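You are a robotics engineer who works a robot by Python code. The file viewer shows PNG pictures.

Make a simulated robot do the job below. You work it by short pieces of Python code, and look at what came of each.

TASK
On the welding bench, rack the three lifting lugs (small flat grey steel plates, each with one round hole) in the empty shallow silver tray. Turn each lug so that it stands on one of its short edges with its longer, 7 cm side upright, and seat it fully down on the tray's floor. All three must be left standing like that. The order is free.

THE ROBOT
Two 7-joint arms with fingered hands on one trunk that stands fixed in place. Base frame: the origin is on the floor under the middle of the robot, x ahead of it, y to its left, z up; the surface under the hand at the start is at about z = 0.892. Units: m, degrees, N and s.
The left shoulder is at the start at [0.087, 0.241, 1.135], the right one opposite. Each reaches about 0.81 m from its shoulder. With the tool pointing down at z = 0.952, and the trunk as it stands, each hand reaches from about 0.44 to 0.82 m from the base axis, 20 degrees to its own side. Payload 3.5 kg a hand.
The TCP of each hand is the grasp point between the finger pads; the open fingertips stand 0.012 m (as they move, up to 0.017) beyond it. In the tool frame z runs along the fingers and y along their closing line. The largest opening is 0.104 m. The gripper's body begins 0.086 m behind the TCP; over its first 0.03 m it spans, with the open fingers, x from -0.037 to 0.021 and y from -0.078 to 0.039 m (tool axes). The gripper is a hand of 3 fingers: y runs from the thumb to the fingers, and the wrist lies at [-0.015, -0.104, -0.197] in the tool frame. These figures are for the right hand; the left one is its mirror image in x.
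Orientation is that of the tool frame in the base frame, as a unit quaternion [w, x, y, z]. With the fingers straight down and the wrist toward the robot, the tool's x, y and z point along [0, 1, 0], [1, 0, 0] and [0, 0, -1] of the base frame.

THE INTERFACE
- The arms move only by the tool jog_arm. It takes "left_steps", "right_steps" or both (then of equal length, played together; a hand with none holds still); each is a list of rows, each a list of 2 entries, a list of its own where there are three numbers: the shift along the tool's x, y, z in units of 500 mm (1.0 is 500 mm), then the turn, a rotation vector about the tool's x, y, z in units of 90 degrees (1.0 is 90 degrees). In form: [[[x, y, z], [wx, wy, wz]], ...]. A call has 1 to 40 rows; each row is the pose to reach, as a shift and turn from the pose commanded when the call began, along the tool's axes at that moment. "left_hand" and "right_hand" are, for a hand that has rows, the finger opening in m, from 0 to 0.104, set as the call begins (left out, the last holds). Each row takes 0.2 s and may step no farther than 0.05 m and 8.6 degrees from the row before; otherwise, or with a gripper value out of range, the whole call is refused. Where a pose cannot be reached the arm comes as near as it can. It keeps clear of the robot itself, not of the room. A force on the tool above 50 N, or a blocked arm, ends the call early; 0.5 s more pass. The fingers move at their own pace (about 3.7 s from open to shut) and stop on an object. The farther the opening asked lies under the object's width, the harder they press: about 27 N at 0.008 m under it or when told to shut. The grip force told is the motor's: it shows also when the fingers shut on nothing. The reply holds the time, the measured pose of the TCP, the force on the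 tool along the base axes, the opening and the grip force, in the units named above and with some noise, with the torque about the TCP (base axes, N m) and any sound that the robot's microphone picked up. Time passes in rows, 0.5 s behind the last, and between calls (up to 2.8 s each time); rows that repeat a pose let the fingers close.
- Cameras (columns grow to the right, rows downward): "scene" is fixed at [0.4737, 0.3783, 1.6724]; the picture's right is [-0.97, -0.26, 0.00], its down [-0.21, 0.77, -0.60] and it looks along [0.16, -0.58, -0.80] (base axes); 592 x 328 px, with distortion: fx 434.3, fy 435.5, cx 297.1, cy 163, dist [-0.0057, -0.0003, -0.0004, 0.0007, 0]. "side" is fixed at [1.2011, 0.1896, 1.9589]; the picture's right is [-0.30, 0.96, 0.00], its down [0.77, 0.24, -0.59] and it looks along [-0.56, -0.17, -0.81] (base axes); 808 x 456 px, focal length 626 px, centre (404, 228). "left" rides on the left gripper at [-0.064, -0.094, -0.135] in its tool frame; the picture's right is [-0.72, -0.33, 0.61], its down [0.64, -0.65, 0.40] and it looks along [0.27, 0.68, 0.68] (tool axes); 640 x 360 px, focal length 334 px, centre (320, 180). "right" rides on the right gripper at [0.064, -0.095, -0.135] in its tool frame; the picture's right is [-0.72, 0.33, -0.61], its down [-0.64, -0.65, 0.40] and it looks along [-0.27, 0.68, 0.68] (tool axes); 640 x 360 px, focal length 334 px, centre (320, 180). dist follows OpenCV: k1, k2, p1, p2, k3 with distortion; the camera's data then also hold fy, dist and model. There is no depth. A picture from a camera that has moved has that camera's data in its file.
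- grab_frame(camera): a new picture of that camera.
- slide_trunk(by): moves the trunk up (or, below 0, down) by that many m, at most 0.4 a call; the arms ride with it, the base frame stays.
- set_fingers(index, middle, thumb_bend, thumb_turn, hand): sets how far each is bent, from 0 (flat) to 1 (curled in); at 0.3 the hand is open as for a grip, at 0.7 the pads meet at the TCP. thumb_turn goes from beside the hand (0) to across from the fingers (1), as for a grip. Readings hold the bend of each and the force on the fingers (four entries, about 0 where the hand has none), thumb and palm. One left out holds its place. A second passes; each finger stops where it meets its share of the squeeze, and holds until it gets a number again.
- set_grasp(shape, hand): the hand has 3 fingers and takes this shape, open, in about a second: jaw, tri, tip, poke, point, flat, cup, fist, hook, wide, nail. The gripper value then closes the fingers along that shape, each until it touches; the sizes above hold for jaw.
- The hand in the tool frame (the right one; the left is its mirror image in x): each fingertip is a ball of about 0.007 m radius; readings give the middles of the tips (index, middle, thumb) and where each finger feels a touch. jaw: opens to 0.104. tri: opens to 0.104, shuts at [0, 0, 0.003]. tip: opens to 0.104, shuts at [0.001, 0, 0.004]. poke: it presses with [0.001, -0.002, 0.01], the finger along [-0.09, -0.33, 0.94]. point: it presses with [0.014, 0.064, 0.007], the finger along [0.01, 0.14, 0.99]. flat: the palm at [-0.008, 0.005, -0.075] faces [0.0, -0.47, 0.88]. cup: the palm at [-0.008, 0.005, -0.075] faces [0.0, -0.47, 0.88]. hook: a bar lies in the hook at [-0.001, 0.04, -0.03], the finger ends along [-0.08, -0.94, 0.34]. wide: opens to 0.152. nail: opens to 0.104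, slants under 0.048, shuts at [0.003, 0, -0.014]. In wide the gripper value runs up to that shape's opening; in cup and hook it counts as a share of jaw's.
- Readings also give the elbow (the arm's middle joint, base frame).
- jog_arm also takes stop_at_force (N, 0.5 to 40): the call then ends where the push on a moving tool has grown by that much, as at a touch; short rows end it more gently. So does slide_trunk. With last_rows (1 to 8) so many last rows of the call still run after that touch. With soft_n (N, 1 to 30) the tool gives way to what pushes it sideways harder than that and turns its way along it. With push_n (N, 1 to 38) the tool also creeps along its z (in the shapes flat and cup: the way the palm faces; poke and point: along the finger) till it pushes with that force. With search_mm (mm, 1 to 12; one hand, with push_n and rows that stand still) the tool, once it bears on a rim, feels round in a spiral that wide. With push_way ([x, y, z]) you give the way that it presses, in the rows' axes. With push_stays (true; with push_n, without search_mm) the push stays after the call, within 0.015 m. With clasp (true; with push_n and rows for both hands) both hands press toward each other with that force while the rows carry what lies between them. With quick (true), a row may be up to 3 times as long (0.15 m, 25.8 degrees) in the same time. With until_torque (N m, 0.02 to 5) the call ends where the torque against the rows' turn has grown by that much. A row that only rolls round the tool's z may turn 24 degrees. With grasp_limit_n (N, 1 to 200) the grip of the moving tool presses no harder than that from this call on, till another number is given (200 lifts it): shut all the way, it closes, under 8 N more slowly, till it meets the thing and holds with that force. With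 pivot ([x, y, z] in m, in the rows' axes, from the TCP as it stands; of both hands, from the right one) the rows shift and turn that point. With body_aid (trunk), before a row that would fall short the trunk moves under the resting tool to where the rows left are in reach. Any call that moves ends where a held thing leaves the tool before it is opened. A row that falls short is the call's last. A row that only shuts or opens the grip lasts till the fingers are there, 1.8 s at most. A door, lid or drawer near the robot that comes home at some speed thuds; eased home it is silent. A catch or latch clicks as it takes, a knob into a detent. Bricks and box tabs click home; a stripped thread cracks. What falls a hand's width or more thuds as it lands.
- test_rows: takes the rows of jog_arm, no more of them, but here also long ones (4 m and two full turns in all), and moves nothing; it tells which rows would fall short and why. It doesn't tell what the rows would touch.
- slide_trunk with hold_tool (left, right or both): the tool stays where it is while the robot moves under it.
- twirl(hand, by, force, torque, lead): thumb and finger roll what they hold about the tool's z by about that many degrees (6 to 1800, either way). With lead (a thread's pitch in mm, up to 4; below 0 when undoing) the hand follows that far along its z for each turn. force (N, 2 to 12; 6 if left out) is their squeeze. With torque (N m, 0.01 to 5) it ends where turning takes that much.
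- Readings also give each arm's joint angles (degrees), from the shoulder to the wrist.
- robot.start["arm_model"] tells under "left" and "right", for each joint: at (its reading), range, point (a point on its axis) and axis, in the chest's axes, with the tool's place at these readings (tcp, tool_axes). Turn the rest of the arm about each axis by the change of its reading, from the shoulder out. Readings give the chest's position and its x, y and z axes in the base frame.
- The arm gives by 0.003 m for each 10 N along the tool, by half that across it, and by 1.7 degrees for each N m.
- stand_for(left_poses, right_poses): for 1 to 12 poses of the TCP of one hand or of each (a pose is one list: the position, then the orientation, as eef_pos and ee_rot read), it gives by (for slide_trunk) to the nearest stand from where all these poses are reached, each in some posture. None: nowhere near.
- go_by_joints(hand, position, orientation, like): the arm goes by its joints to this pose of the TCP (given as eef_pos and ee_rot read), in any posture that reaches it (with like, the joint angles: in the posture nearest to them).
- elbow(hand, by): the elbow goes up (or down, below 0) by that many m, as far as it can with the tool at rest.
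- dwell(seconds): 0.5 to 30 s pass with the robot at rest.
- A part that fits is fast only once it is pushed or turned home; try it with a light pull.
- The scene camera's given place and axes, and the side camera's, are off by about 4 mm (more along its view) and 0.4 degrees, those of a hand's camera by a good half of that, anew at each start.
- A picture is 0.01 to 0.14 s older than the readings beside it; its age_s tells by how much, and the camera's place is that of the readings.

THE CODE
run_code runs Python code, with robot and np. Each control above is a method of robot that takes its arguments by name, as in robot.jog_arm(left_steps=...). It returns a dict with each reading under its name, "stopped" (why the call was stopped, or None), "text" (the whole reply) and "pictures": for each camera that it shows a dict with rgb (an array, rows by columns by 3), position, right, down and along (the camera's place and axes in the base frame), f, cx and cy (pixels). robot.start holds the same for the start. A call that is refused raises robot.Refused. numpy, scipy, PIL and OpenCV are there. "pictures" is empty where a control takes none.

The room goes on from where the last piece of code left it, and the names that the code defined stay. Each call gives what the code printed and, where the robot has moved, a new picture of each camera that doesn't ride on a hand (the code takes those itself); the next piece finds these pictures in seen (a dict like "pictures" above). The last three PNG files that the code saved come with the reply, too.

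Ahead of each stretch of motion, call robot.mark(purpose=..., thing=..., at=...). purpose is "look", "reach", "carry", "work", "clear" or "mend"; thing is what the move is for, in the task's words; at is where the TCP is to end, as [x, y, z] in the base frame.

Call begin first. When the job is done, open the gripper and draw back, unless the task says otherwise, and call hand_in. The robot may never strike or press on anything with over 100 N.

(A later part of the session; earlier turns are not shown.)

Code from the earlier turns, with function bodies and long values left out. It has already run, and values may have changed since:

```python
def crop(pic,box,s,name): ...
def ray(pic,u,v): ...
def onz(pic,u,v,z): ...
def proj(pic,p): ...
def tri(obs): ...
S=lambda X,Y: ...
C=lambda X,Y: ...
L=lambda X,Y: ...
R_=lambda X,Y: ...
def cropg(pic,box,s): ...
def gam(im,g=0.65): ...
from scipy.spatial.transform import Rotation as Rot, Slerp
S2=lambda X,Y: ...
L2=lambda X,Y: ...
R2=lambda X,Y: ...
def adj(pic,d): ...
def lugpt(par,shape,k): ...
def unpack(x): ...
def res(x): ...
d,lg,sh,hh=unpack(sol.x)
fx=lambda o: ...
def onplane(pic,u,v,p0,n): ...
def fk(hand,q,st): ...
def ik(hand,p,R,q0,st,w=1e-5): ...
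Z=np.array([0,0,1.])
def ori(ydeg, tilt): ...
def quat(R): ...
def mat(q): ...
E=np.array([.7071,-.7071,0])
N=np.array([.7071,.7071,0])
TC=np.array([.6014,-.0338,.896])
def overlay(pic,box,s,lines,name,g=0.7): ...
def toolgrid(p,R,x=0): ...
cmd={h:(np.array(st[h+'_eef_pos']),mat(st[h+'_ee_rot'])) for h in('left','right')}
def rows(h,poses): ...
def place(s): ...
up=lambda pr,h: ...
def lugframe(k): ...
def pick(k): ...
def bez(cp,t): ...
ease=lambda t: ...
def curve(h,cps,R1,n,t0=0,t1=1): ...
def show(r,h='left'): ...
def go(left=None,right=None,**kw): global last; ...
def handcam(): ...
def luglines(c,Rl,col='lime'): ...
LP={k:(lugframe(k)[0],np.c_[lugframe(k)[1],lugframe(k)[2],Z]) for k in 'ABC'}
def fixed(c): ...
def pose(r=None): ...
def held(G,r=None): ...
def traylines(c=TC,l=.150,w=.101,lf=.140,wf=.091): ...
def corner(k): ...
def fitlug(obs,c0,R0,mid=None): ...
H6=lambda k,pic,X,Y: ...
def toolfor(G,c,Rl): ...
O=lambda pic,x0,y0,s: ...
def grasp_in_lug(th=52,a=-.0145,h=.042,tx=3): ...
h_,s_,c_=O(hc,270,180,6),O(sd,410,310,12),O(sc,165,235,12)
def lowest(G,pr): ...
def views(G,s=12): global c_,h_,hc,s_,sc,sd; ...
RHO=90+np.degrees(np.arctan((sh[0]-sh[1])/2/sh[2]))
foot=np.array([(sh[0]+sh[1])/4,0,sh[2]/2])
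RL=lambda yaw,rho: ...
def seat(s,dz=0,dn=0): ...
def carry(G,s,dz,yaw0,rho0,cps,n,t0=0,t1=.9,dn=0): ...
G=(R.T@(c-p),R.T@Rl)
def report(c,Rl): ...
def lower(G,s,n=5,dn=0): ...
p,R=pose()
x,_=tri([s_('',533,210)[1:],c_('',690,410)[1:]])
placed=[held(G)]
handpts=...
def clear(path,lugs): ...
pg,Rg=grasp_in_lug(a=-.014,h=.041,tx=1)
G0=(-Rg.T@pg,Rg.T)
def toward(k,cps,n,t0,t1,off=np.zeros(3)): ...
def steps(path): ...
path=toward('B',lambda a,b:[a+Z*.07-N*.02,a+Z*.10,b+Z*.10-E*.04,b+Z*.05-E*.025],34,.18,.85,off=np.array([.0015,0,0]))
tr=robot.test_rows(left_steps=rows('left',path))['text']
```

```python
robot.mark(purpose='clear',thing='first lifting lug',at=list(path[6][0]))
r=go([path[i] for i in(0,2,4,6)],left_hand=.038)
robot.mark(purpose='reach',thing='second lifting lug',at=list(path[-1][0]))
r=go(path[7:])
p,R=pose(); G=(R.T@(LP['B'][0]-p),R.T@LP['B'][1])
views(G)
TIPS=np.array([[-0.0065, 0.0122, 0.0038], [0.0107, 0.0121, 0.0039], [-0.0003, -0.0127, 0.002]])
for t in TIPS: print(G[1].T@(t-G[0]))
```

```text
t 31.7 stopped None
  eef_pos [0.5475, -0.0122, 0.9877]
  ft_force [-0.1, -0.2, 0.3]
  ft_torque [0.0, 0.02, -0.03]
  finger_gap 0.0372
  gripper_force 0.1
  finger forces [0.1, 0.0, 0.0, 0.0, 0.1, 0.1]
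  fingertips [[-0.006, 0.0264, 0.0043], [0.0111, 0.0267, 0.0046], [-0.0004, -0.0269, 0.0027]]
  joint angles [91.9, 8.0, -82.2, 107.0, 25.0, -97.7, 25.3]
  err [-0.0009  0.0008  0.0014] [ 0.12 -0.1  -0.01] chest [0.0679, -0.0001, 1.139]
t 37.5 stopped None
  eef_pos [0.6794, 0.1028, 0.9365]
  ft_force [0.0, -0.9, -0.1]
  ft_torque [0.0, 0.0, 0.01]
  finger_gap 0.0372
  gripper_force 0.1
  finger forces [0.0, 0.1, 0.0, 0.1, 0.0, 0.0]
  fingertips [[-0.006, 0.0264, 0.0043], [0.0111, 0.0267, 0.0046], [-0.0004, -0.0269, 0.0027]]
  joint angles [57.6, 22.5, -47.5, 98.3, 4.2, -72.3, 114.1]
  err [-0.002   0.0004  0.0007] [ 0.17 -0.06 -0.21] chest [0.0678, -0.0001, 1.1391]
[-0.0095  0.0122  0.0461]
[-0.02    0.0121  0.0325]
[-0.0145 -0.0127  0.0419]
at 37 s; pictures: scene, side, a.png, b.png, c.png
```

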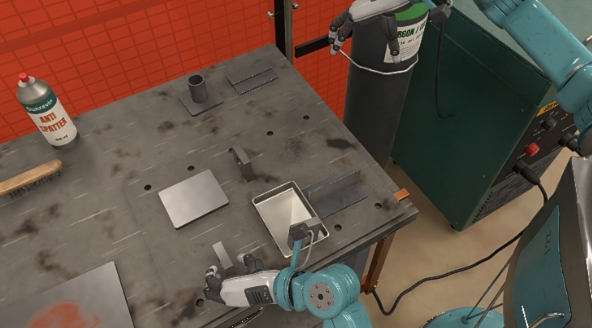

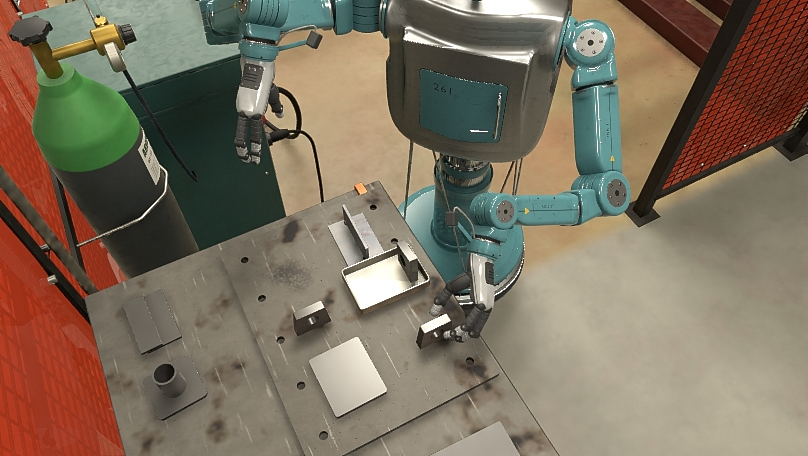

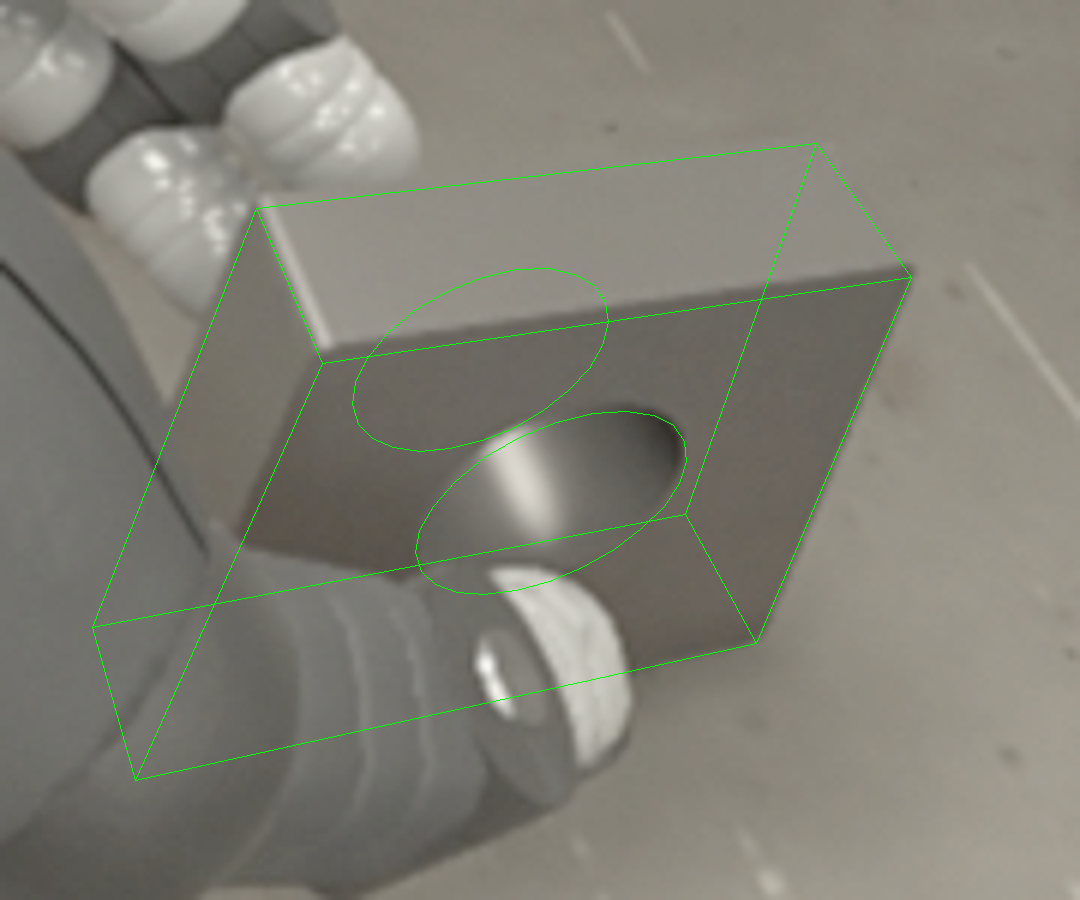

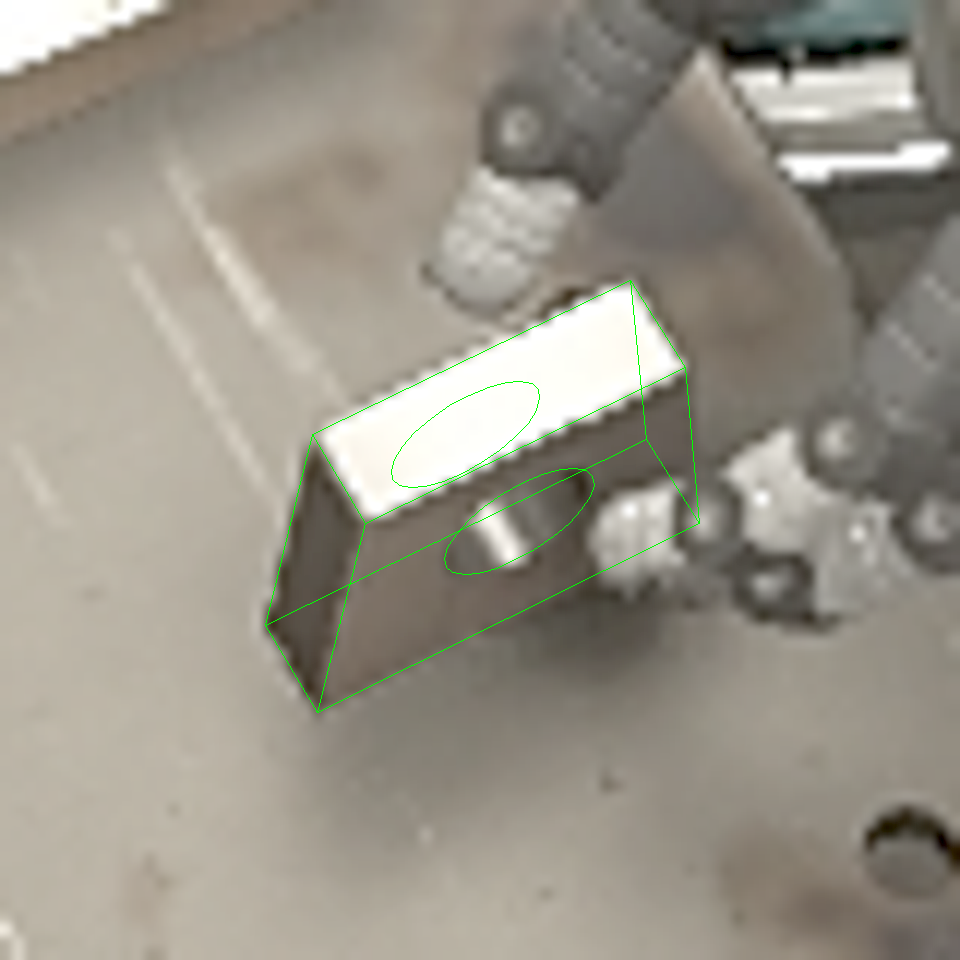

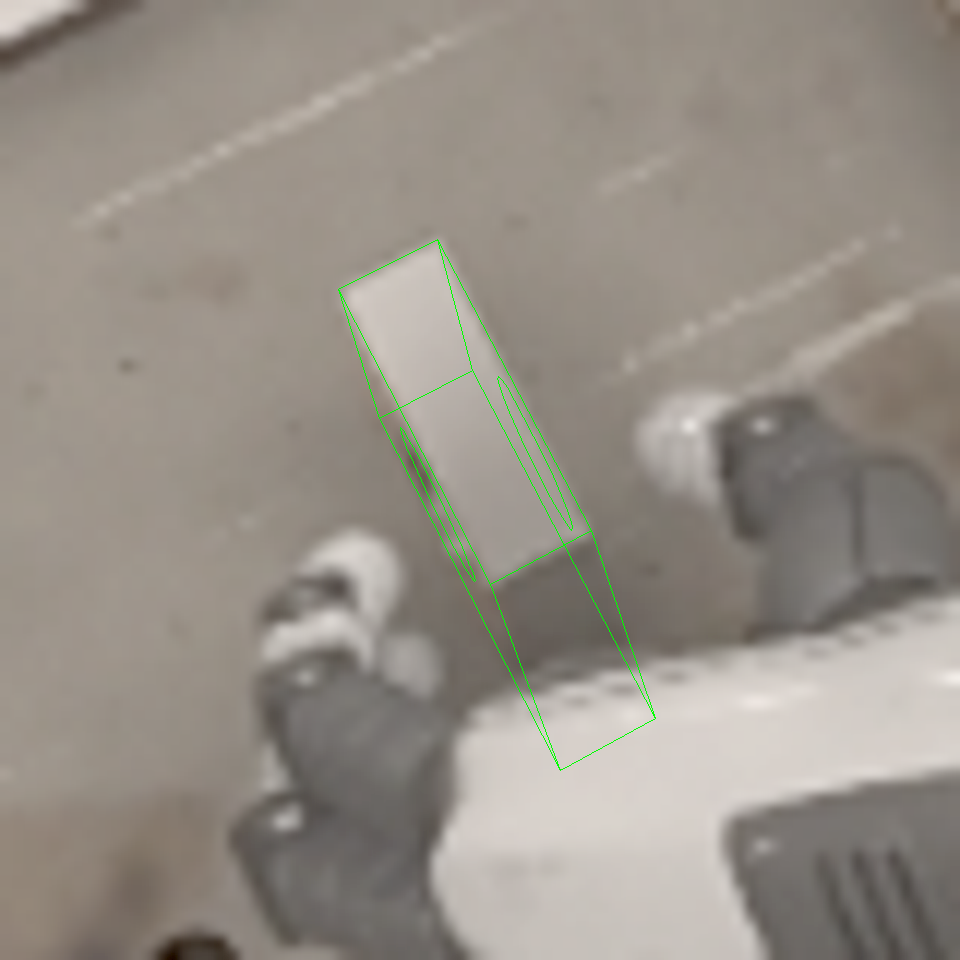

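```python
def sag(G,deg=-3.8):
    g=G[1].T@(np.array([0,0,.003])-G[0]); Rn=G[1]@Rot.from_euler('y',deg,degrees=True).as_matrix()
    return np.array([0,0,.003])-Rn@g,Rn
def lugclear(G,path,lugs):
    ks=['1','2','3','4','1b','2b','3b','4b']; ps=[corner(a)*w+corner(b)*(1-w) for a in ks for b in ks for w in(0,.25,.5)]
    out=[]
    for p,R in path:
        W=(p+R@G[0])+np.array(ps)@(R@G[1]).T; m=1
        for c,Rl in lugs:
            q=(W-c)@Rl-[0,0,sh[2]/2]; m=min(m,np.linalg.norm(np.maximum(np.abs(q)-[sh[0]/2,sh[3]/2,sh[2]/2],0),axis=1).min())
        out.append(round(m*1000))
    return out
r=go([cmd['left']]*2,left_hand=0.0); print(r.get('left_touch'))
Gs=sag(G)
path=carry(Gs,.001,.022,np.degrees(lg['B'][2]),-3.8,lambda a,b:[a+Z*.09,(a+b)/2+Z*.09+E*.03+N*.02,b+Z*.07+N*.01],26,t0=.08,t1=.88)
c1,c2=clear(path,placed),lugclear(Gs,path,placed)
print(c1,c2,[round(lowest(G,x),3) for x in path],steps(path))
tr=robot.test_rows(left_steps=rows('left',path))['text']; print(tr)
ff=r['left_finger forces']
if .0095<r['left_finger_gap']<.014 and min(ff[:2])>6 and min(c1)>=4 and min(c2)>15 and tr.startswith('every') and steps(path)[1]<8.6:
    robot.mark(purpose='carry',thing='second lifting lug',at=list(toolfor(Gs,*seat(.001))[0]))
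    r=go(path); print(r.get('left_touch')); G=Gs
views(G)
```

```text
t 39.4 stopped None
  eef_pos [0.6797, 0.1028, 0.9368]
  ft_force [1.2, 0.2, -0.5]
  ft_torque [-0.03, -0.04, 0.01]
  finger_gap 0.0105
  gripper_force 26.8
  finger forces [16.1, 8.5, 0.0, 0.1, 23.8, 0.1]
  fingertips [[-0.0064, 0.0116, 0.0042], [0.0108, 0.0133, 0.0038], [-0.0004, -0.0118, 0.0022]]
  joint angles [57.6, 22.5, -47.5, 98.3, 4.2, -72.2, 114.1]
  err [-0.0017  0.0004  0.001 ] [ 0.17 -0.06 -0.21] chest [0.0679, -0.0001, 1.1391]
[[-0.0071, 0.0083, 0.0041], [0.012, 0.0084, 0.0028], [-0.0002, -0.0083, 0.0021]]
[84, 84, 86, 89, 91, 90, 87, 83, 80, 75, 71, 66, 61, 57, 52, 48, 45, 41, 38, 35, 31, 26, 21, 17, 14, 12] [116, 116, 116, 115, 112, 109, 103, 96, 88, 80, 72, 64, 57, 50, 44, 39, 36, 34, 33, 33, 34, 35, 36, 36, 36, 36] [np.float64(0.9), np.float64(0.908), np.float64(0.915), np.float64(0.922), np.float64(0.928), np.float64(0.933), np.float64(0.939), np.float64(0.943), np.float64(0.947), np.float64(0.95), np.float64(0.953), np.float64(0.955), np.float64(0.957), np.float64(0.958), np.float64(0.959), np.float64(0.959), np.float64(0.958), np.float64(0.957), np.float64(0.955), np.float64(0.953), np.float64(0.949), np.float64(0.944), np.float64(0.936), np.float64(0.93), np.float64(0.923), np.float64(0.917)] (np.float64(0.012337680114971696), np.float64(8.120076517745037))
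every row is in reach
left fingertips at the last pose, as now bent (base frame): [[0.595, -0.057, 0.956], [0.604, -0.05, 0.969], [0.581, -0.038, 0.962]]
t 44.9 stopped None
  eef_pos [0.5873, -0.0485, 0.9627]
  ft_force [1.0, -0.2, -4.0]
  ft_torque [-0.06, 0.0, 0.01]
  finger_gap 0.0105
  gripper_force 26.8
  finger forces [15.1, 10.2, 0.0, 0.0, 24.4, 0.0]
  fingertips [[-0.008, 0.0095, 0.0035], [0.0094, 0.0141, 0.0051], [0.0011, -0.0131, 0.0023]]
  joint angles [94.6, -0.4, -88.9, 89.9, 25.6, -89.8, 26.5]
  err [-0.001  -0.0003 -0.0003] [ 0.46  0.13 -0.18] chest [0.0684, -0.0001, 1.1386]
[[-0.0082, 0.0054, 0.0025], [0.0104, 0.0086, 0.0034], [0.001, -0.0091, 0.0021]]
at 45 s; pictures: scene, side, a.png, b.png, c.png
```

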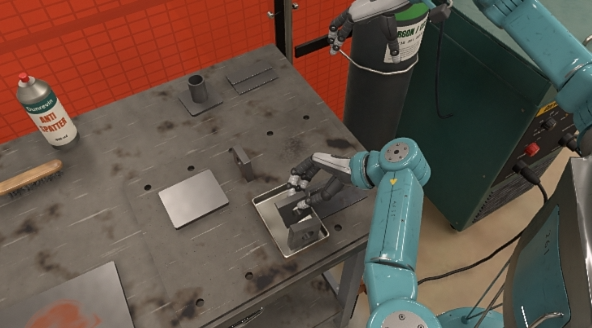

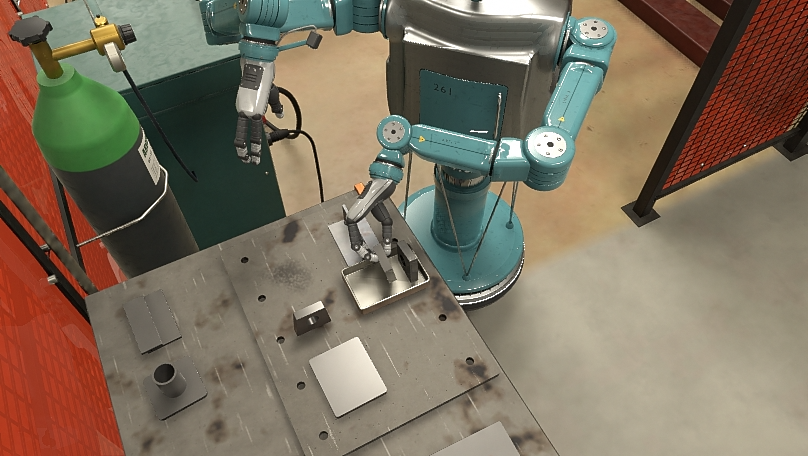

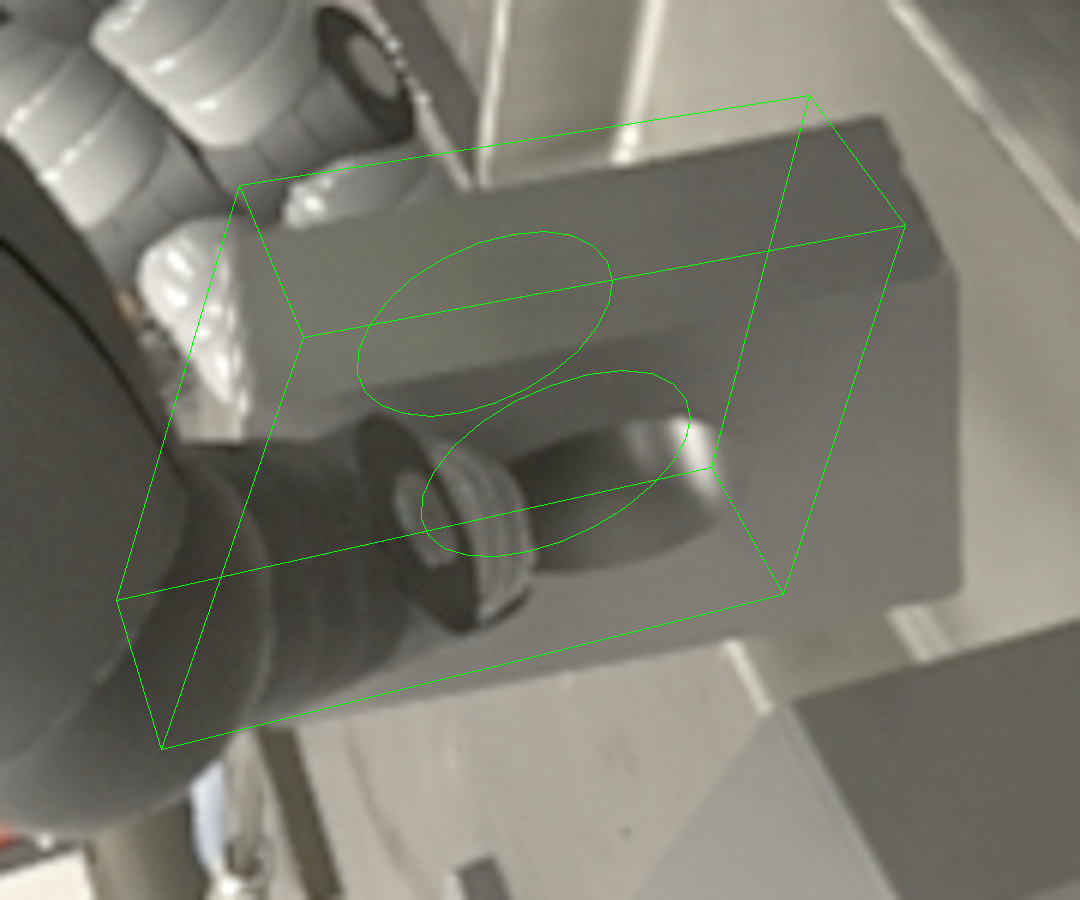

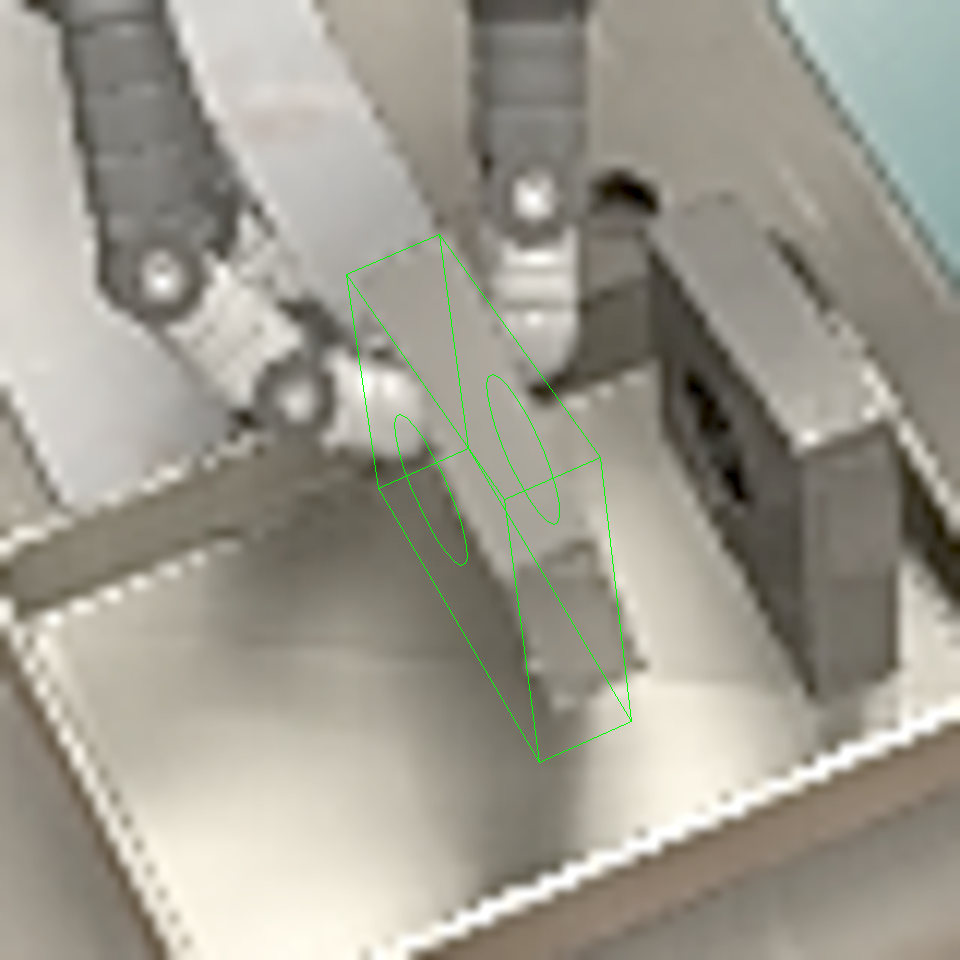

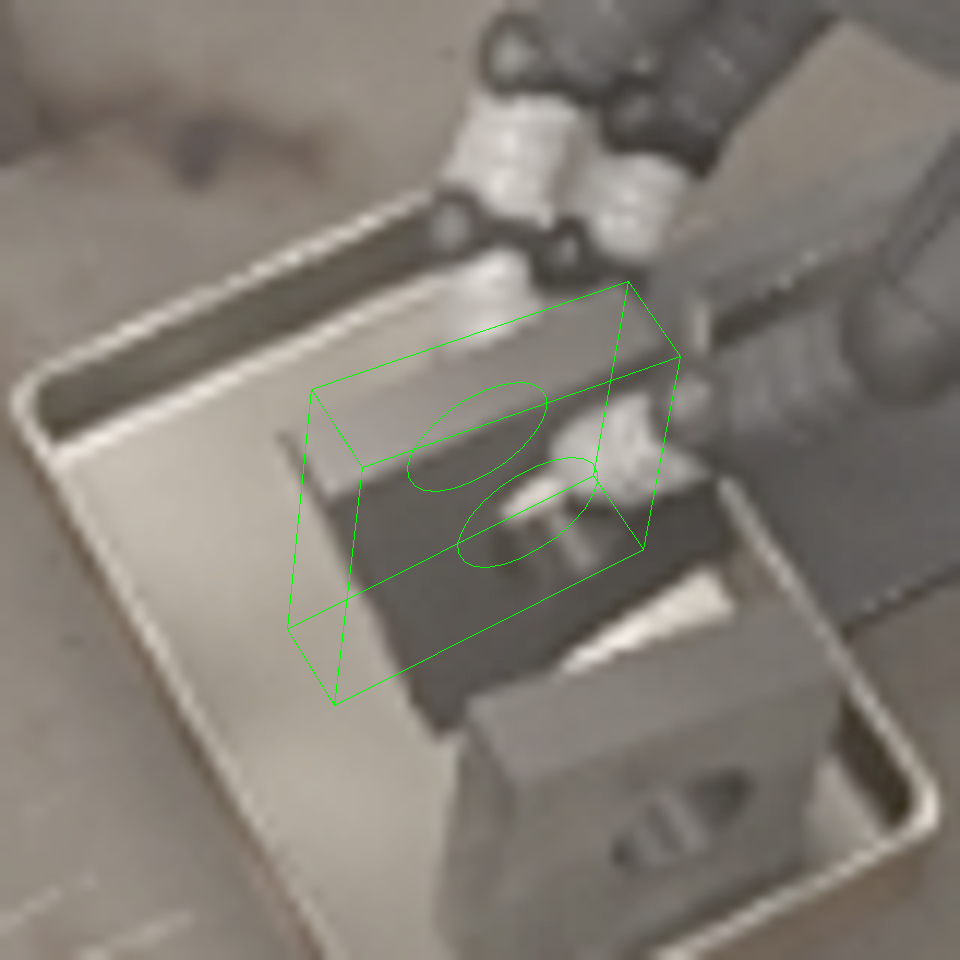

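```python
p,R=pose()
c,Rl=fitlug([h_('1',960,272),h_('2',878,113),h_('1b',965,592),h_('3',232,235),
 s_('3b',510,568),s_('4b',598,535),s_('2b',555,708),s_('1b',648,665),
 c_('3b',280,425),c_('4b',330,500),c_('1b',432,742),c_('1',742,538)],*held(G))
for t in last['left_touch']: print(Rl.T@(p+R@t-c))
G=(R.T@(c-p),R.T@Rl); report(c,Rl)
views(G)
pe,Re=toolfor(G,*seat(.001)); print(pe,np.array([E,N,Z])@Re)
for x,rad in handpts+[([.015,-.104,-.197],.05),([.015,-.07,-.15],.04)]: print(np.array([E,N,Z])@(pe+Re@x-TC),rad)
print('T',np.array([E,N,Z])@(np.array([0.5724,-0.0799,0.9481])-TC),np.array([E,N,Z])@(np.array([0.485,-0.1613,0.9477])-TC))
print(clear([(pe,Re)],placed),robot.test_rows(left_steps=rows('left',[(pe,Re)]))['text'])
```

```text
res [-0.8  0.4  1.1 -0.8 -1.2 -0.7 -0.4 -0.2 -0.3  0.8  0.5 -0.2  0.7 -0.1  0.6 -0.1  0.6  1.5 -0.2  1.1  0.8  0.9 -0.1  1.8] d [-0.0066 -0.     -0.0129] [  4.835  -16.33   -10.9868]
[-0.0107  0.0105  0.0453]
[-0.0264  0.0101  0.0348]
[-0.0156 -0.0055  0.0415]
turn needed (E,N,Z) [ 16.0956 -11.9069   3.6457]
1 [-0.0211 -0.041   0.028 ]
2 [-0.0051 -0.0425  0.0248]
1b [-0.0192  0.0152  0.0115]
2b [-0.0031  0.0137  0.0083]
[ 0.5906 -0.0509  0.9424] [[-0.1947  0.9781  0.0738]
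 [ 0.4225  0.0157  0.9062]
 [ 0.8852  0.2076 -0.4163]]
[ 0.0275 -0.0185  0.0436] 0.009
[ 0.0241 -0.0111  0.0591] 0.009
[-0.0169 -0.0173  0.0406] 0.011
[-0.0244 -0.0383  0.0489] 0.012
[-0.0342 -0.062   0.0581] 0.013
[-0.0347 -0.0927  0.0727] 0.02
[ 0.0447 -0.0407  0.08  ] 0.011
[ 0.0372 -0.0533  0.0584] 0.011
[-0.085  -0.1706  0.0265] 0.028
[-0.0049 -0.1061  0.0969] 0.035
[-0.1148 -0.1935  0.1201] 0.05
[-0.078  -0.1504  0.1076] 0.04
T [ 0.0121 -0.0531  0.0521] [ 0.0078 -0.1725  0.0517]
[7] every row is in reach
left fingertips at the last pose, as now bent (base frame): [[0.598, -0.059, 0.937], [0.605, -0.053, 0.952], [0.583, -0.039, 0.941]]
at 45 s; pictures: scene, side, a.png, b.png, c.png
```

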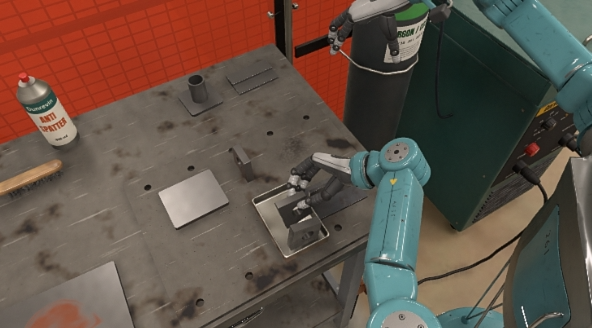

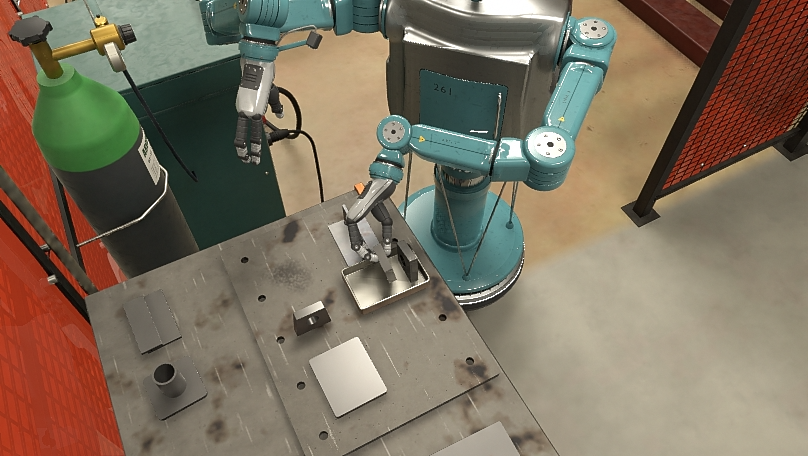

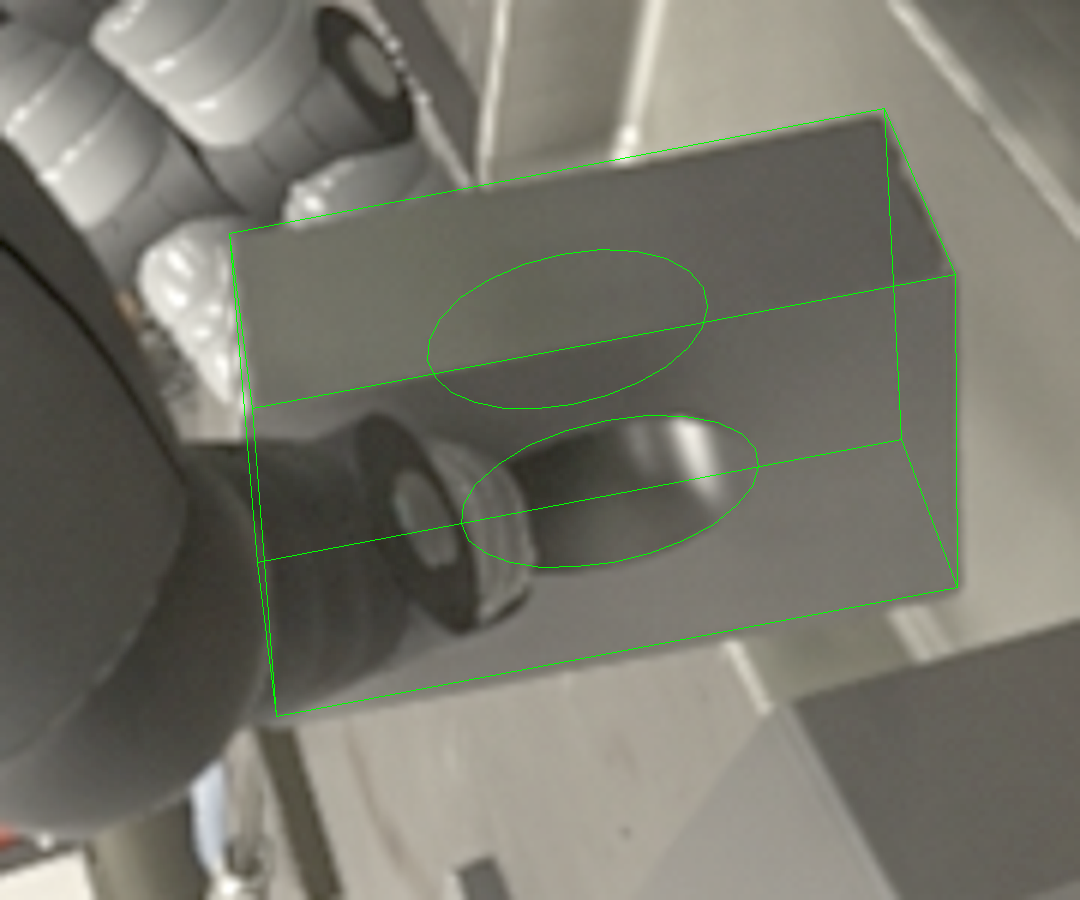

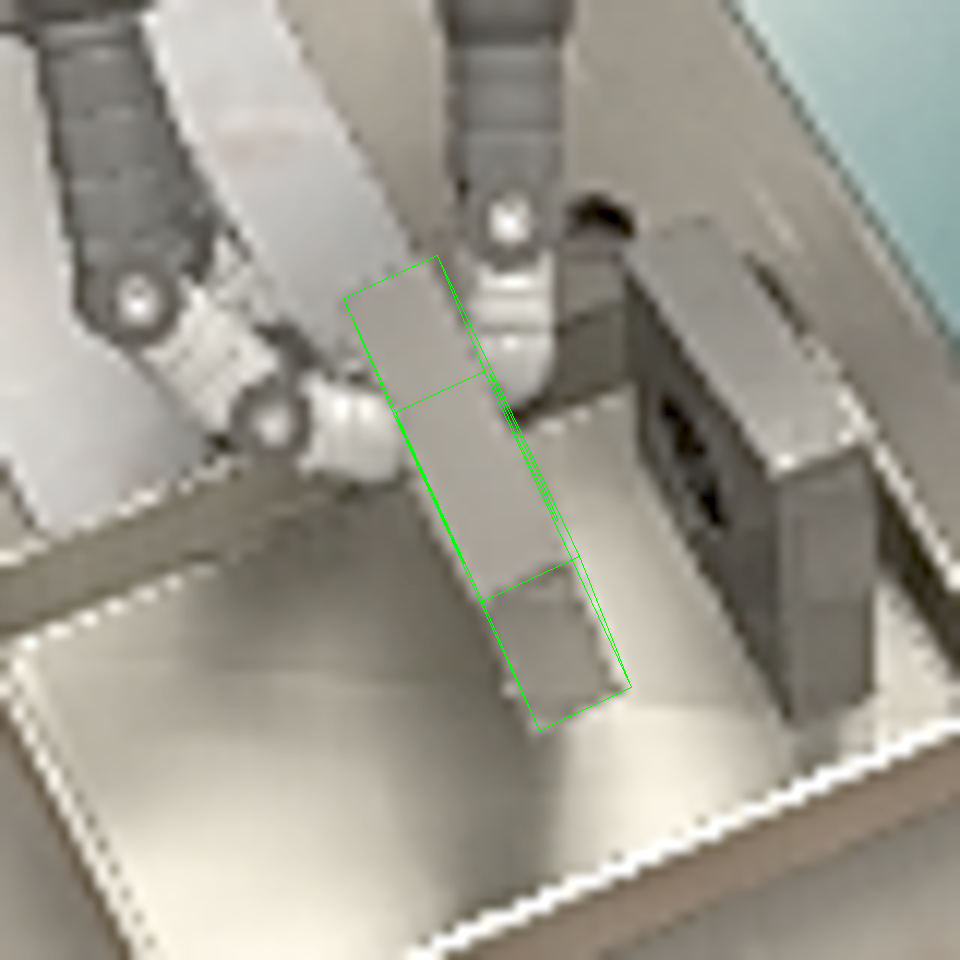

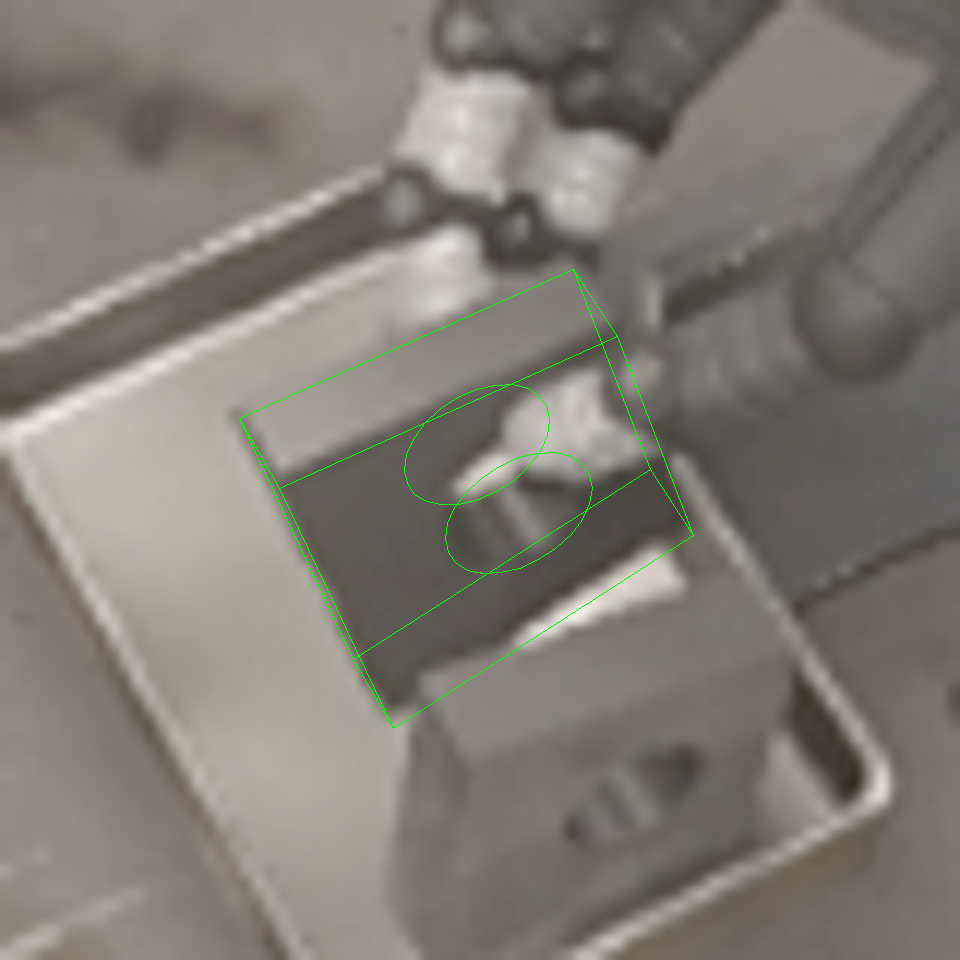

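```python
def rolldown(G,s,short,give=5,n1=6,n2=7):
    cs,Rs=seat(s); cb=np.array([sh[0]/2,0,0]); piv=cs+Rs@cb; g=G[1].T@(np.array([0,0,.003])-G[0])
    def at(u,dz=0):
        Rl=RL(-135,RHO-short*(1-u)); Rh=RL(-135,RHO-short*(1-u)-give*u)@G[1].T
        return piv+Rl@(g-cb)-Rh@[0,0,.003]+Z*dz,Rh
    p1,R1=at(0,.0015)
    return curve('left',[p1+Z*.005,p1],R1,n1)+[at(u,.0015*(1-u)) for u in np.arange(1,n2+1)/n2]+[at(1,-z) for z in(.0012,.0024,.0036,.0048)]
path=rolldown(G,.001,16)
print(clear(path,placed),lugclear(G,path,placed),steps(path))
robot.mark(purpose='carry',thing='second lifting lug',at=list(path[-5][0]))
r=go(path,stop_at_force=6); print(r.get('left_touch'),path[-5][0])
G=sag(G,5); views(G); report(*held(G))
```

```text
[12, 13, 13, 11, 10, 9, 8, 8, 7, 7, 7, 7, 7, 7, 7, 7, 7] [25, 27, 30, 33, 35, 36, 36, 36, 36, 36, 36, 36, 36, 36, 36, 36, 36] (np.float64(0.004247842461417702), np.float64(2.4381620702079294))
t 48.5 stopped stopped in row 16 (left hand): the force on the tool changed by as much as was asked; the commanded pose now lies on the row's line, as far along as the tool got
  eef_pos [0.591, -0.0496, 0.9448]
  ft_force [-0.2, 0.2, 0.9]
  ft_torque [0.07, 0.02, -0.01]
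  finger_gap 0.0108
  gripper_force 26.6
  finger forces [17.7, 8.2, 0.0, 0.0, 26.4, 0.1]
  fingertips [[-0.008, 0.0095, 0.0035], [0.0091, 0.0123, 0.0041], [-0.0022, -0.0146, 0.0019]]
  joint angles [86.3, -3.2, -94.8, 89.1, 1.6, -95.0, 33.9]
  err [0. 0. 0.] [0. 0. 0.] chest [0.0676, -0.0008, 1.1407]
[[-0.0073, 0.0079, 0.0026], [0.0101, 0.008, 0.0027], [-0.0022, -0.0093, 0.0032]] [ 0.5907 -0.0508  0.9427]
turn needed (E,N,Z) [-0.378  -0.0985 -0.0643]
1 [-0.0079 -0.0279  0.0021]
2 [ 0.0086 -0.0279  0.0021]
1b [-0.008   0.0307  0.0025]
2b [0.0085 0.0307 0.0025]
at 49 s; pictures: scene, side, a.png, b.png, c.png
```

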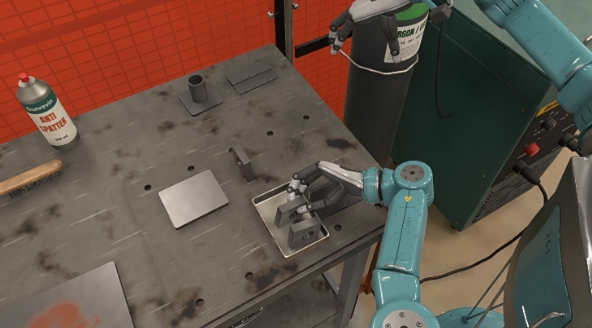

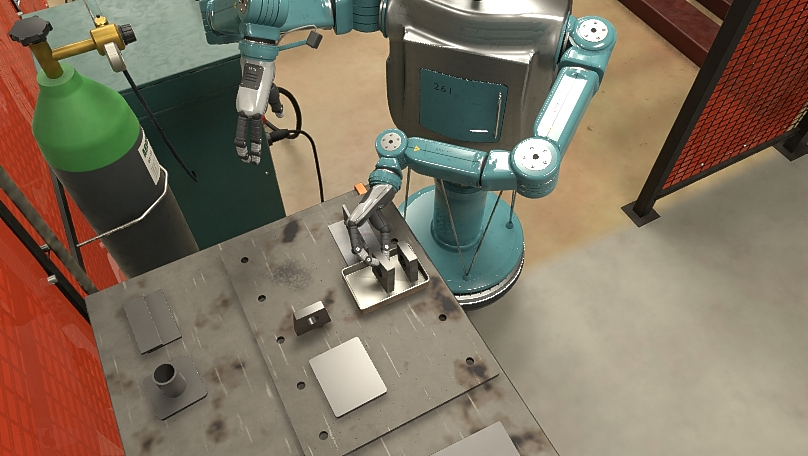

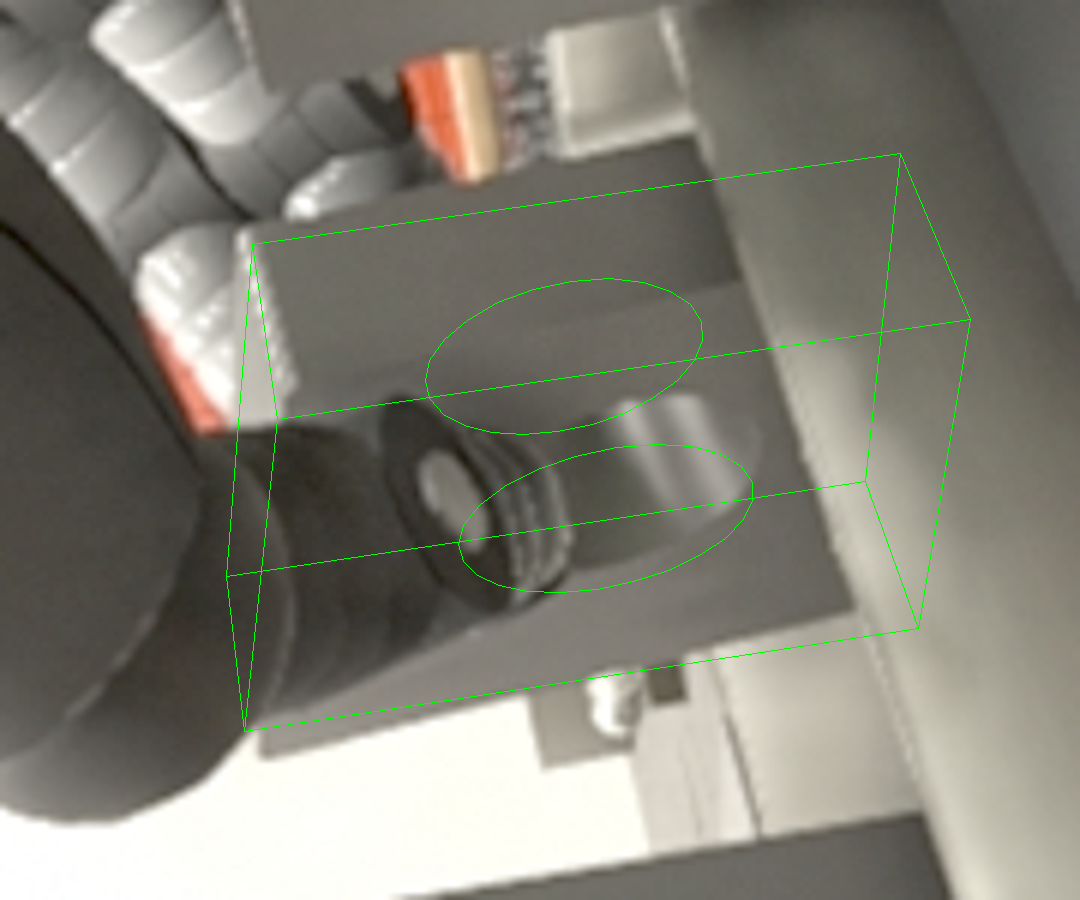

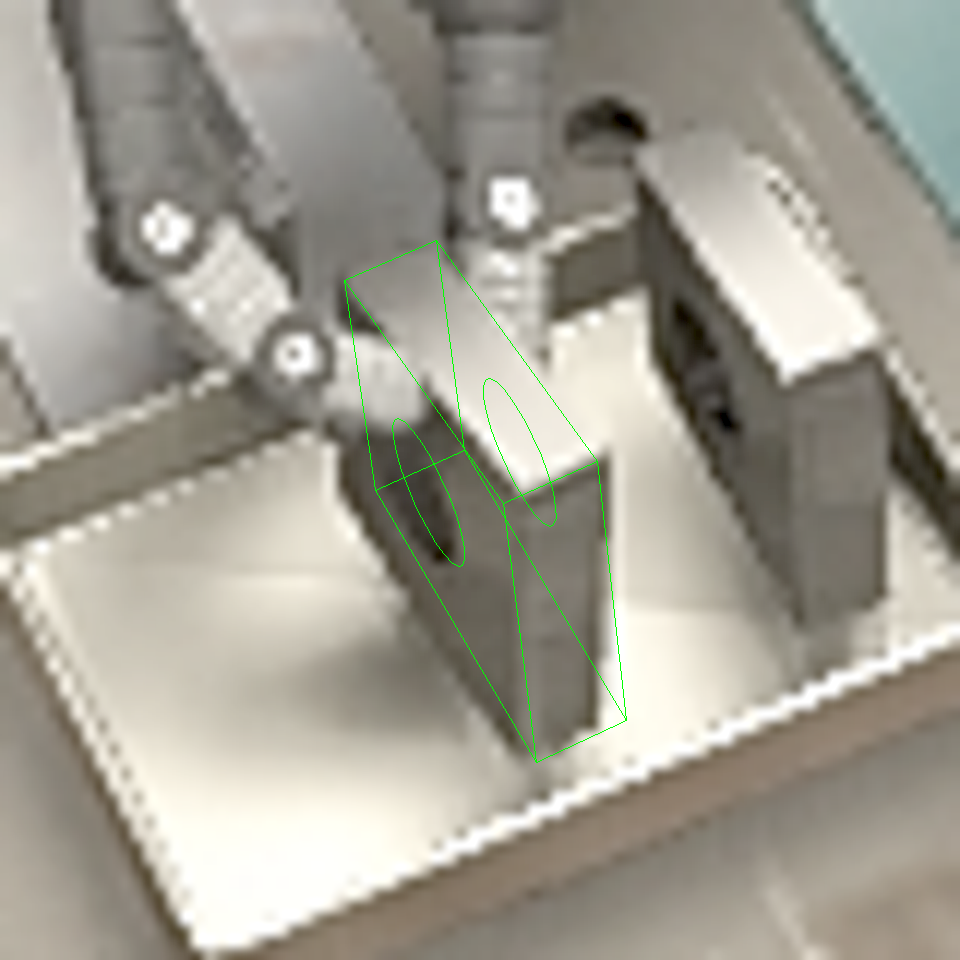

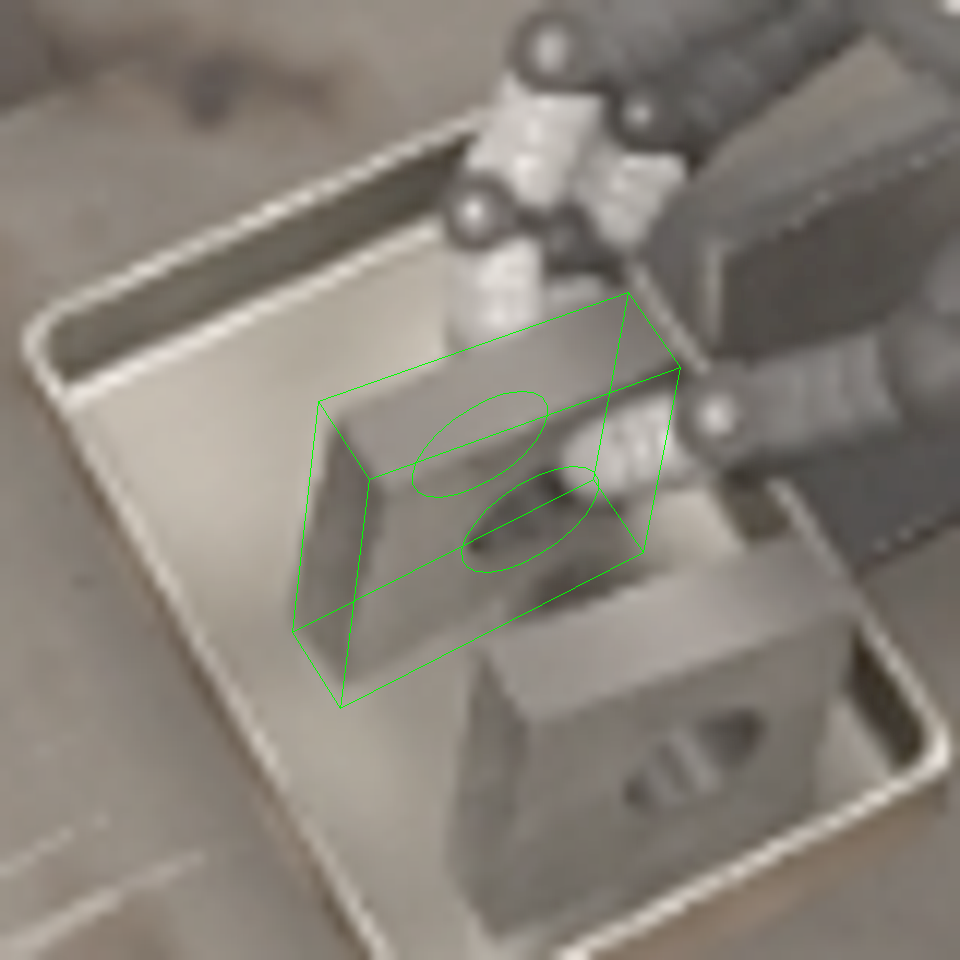

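```python
p,R=pose()
c,Rl=fitlug([h_('3',240,230),h_('4',293,390),h_('4b',260,762),
 s_('3b',522,497),s_('4b',612,452),s_('2b',520,762),s_('1b',602,722),s_('3',340,288),s_('2',336,488),
 c_('3b',330,412),c_('4b',382,488),c_('1b',340,692),c_('2b',288,615),c_('4',678,365)],*held(G))
report(c,Rl)
for t in last['left_touch']: print(Rl.T@(p+R@t-c),np.array([E,N,Z])@(p+R@t-TC))
print(np.array([E,N,Z])@(p-TC),np.array([E,N,Z])@R)
```

```text
res [ 0.5  0.1 -0.9  0.2  0.2 -0.6  0.1 -0.5  0.2 -0.1 -0.2  0.4  0.2  0.4 -0.3 -0.7  0.2  1.2  0.2  0.4  0.6  0.8 -0.2  0.1 -0.2  0.   0.4 -0.3] d [-0.0008 -0.0005 -0.0005] [-4.2316 -0.0696  5.7483]
turn needed (E,N,Z) [-0.3144  6.1061 -3.593 ]
1 [-0.001  -0.0292  0.0012]
2 [ 0.0153 -0.0281  0.0029]
1b [-0.0047  0.0293  0.0013]
2b [0.0116 0.0303 0.003 ]
[-0.0114  0.0109  0.045 ] [ 0.0131 -0.0196  0.0429]
[-0.0252  0.0097  0.0345] [ 0.0099 -0.0109  0.0577]
[-0.0134 -0.0066  0.0412] [-0.0046 -0.0171  0.0435]
[ 0.0038 -0.0185  0.0488] [[-0.1938  0.9784  0.072 ]
 [ 0.4922  0.0335  0.8698]
 [ 0.8486  0.204  -0.4881]]
at 49 s; pictures: none, as the robot has not moved
```

```python
p,R=cmd['left']
robot.mark(purpose='clear',thing='second lifting lug',at=list(p+Z*.05))
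r=go([(p+E*.0015,R),(p+E*.0025,R),(p+E*.0025,R)],left_hand=.028)
Rl=RL(-131.5,RHO); c=TC+E*.0054+Z*.001-Rl@foot
p,R=pose(); G=(R.T@(c-p),R.T@Rl); views(G)
```

```text
t 49.6 stopped None
  eef_pos [0.5924, -0.0514, 0.9438]
  ft_force [-0.4, 0.6, 0.4]
  ft_torque [-0.01, 0.01, 0.0]
  finger_gap 0.0286
  gripper_force 0.1
  finger forces [0.1, 0.1, 0.1, 0.0, 0.1, 0.0]
  fingertips [[-0.0089, 0.0196, 0.0046], [0.0103, 0.0223, 0.0043], [-0.0012, -0.0218, 0.0026]]
  joint angles [84.2, -3.5, -92.6, 88.3, -0.7, -94.6, 31.8]
  err [-0.0004 -0.     -0.001 ] [-0.29  0.04 -0.06] chest [0.0677, -0.0008, 1.141]
at 50 s; pictures: scene, side, a.png, b.png, c.png
```

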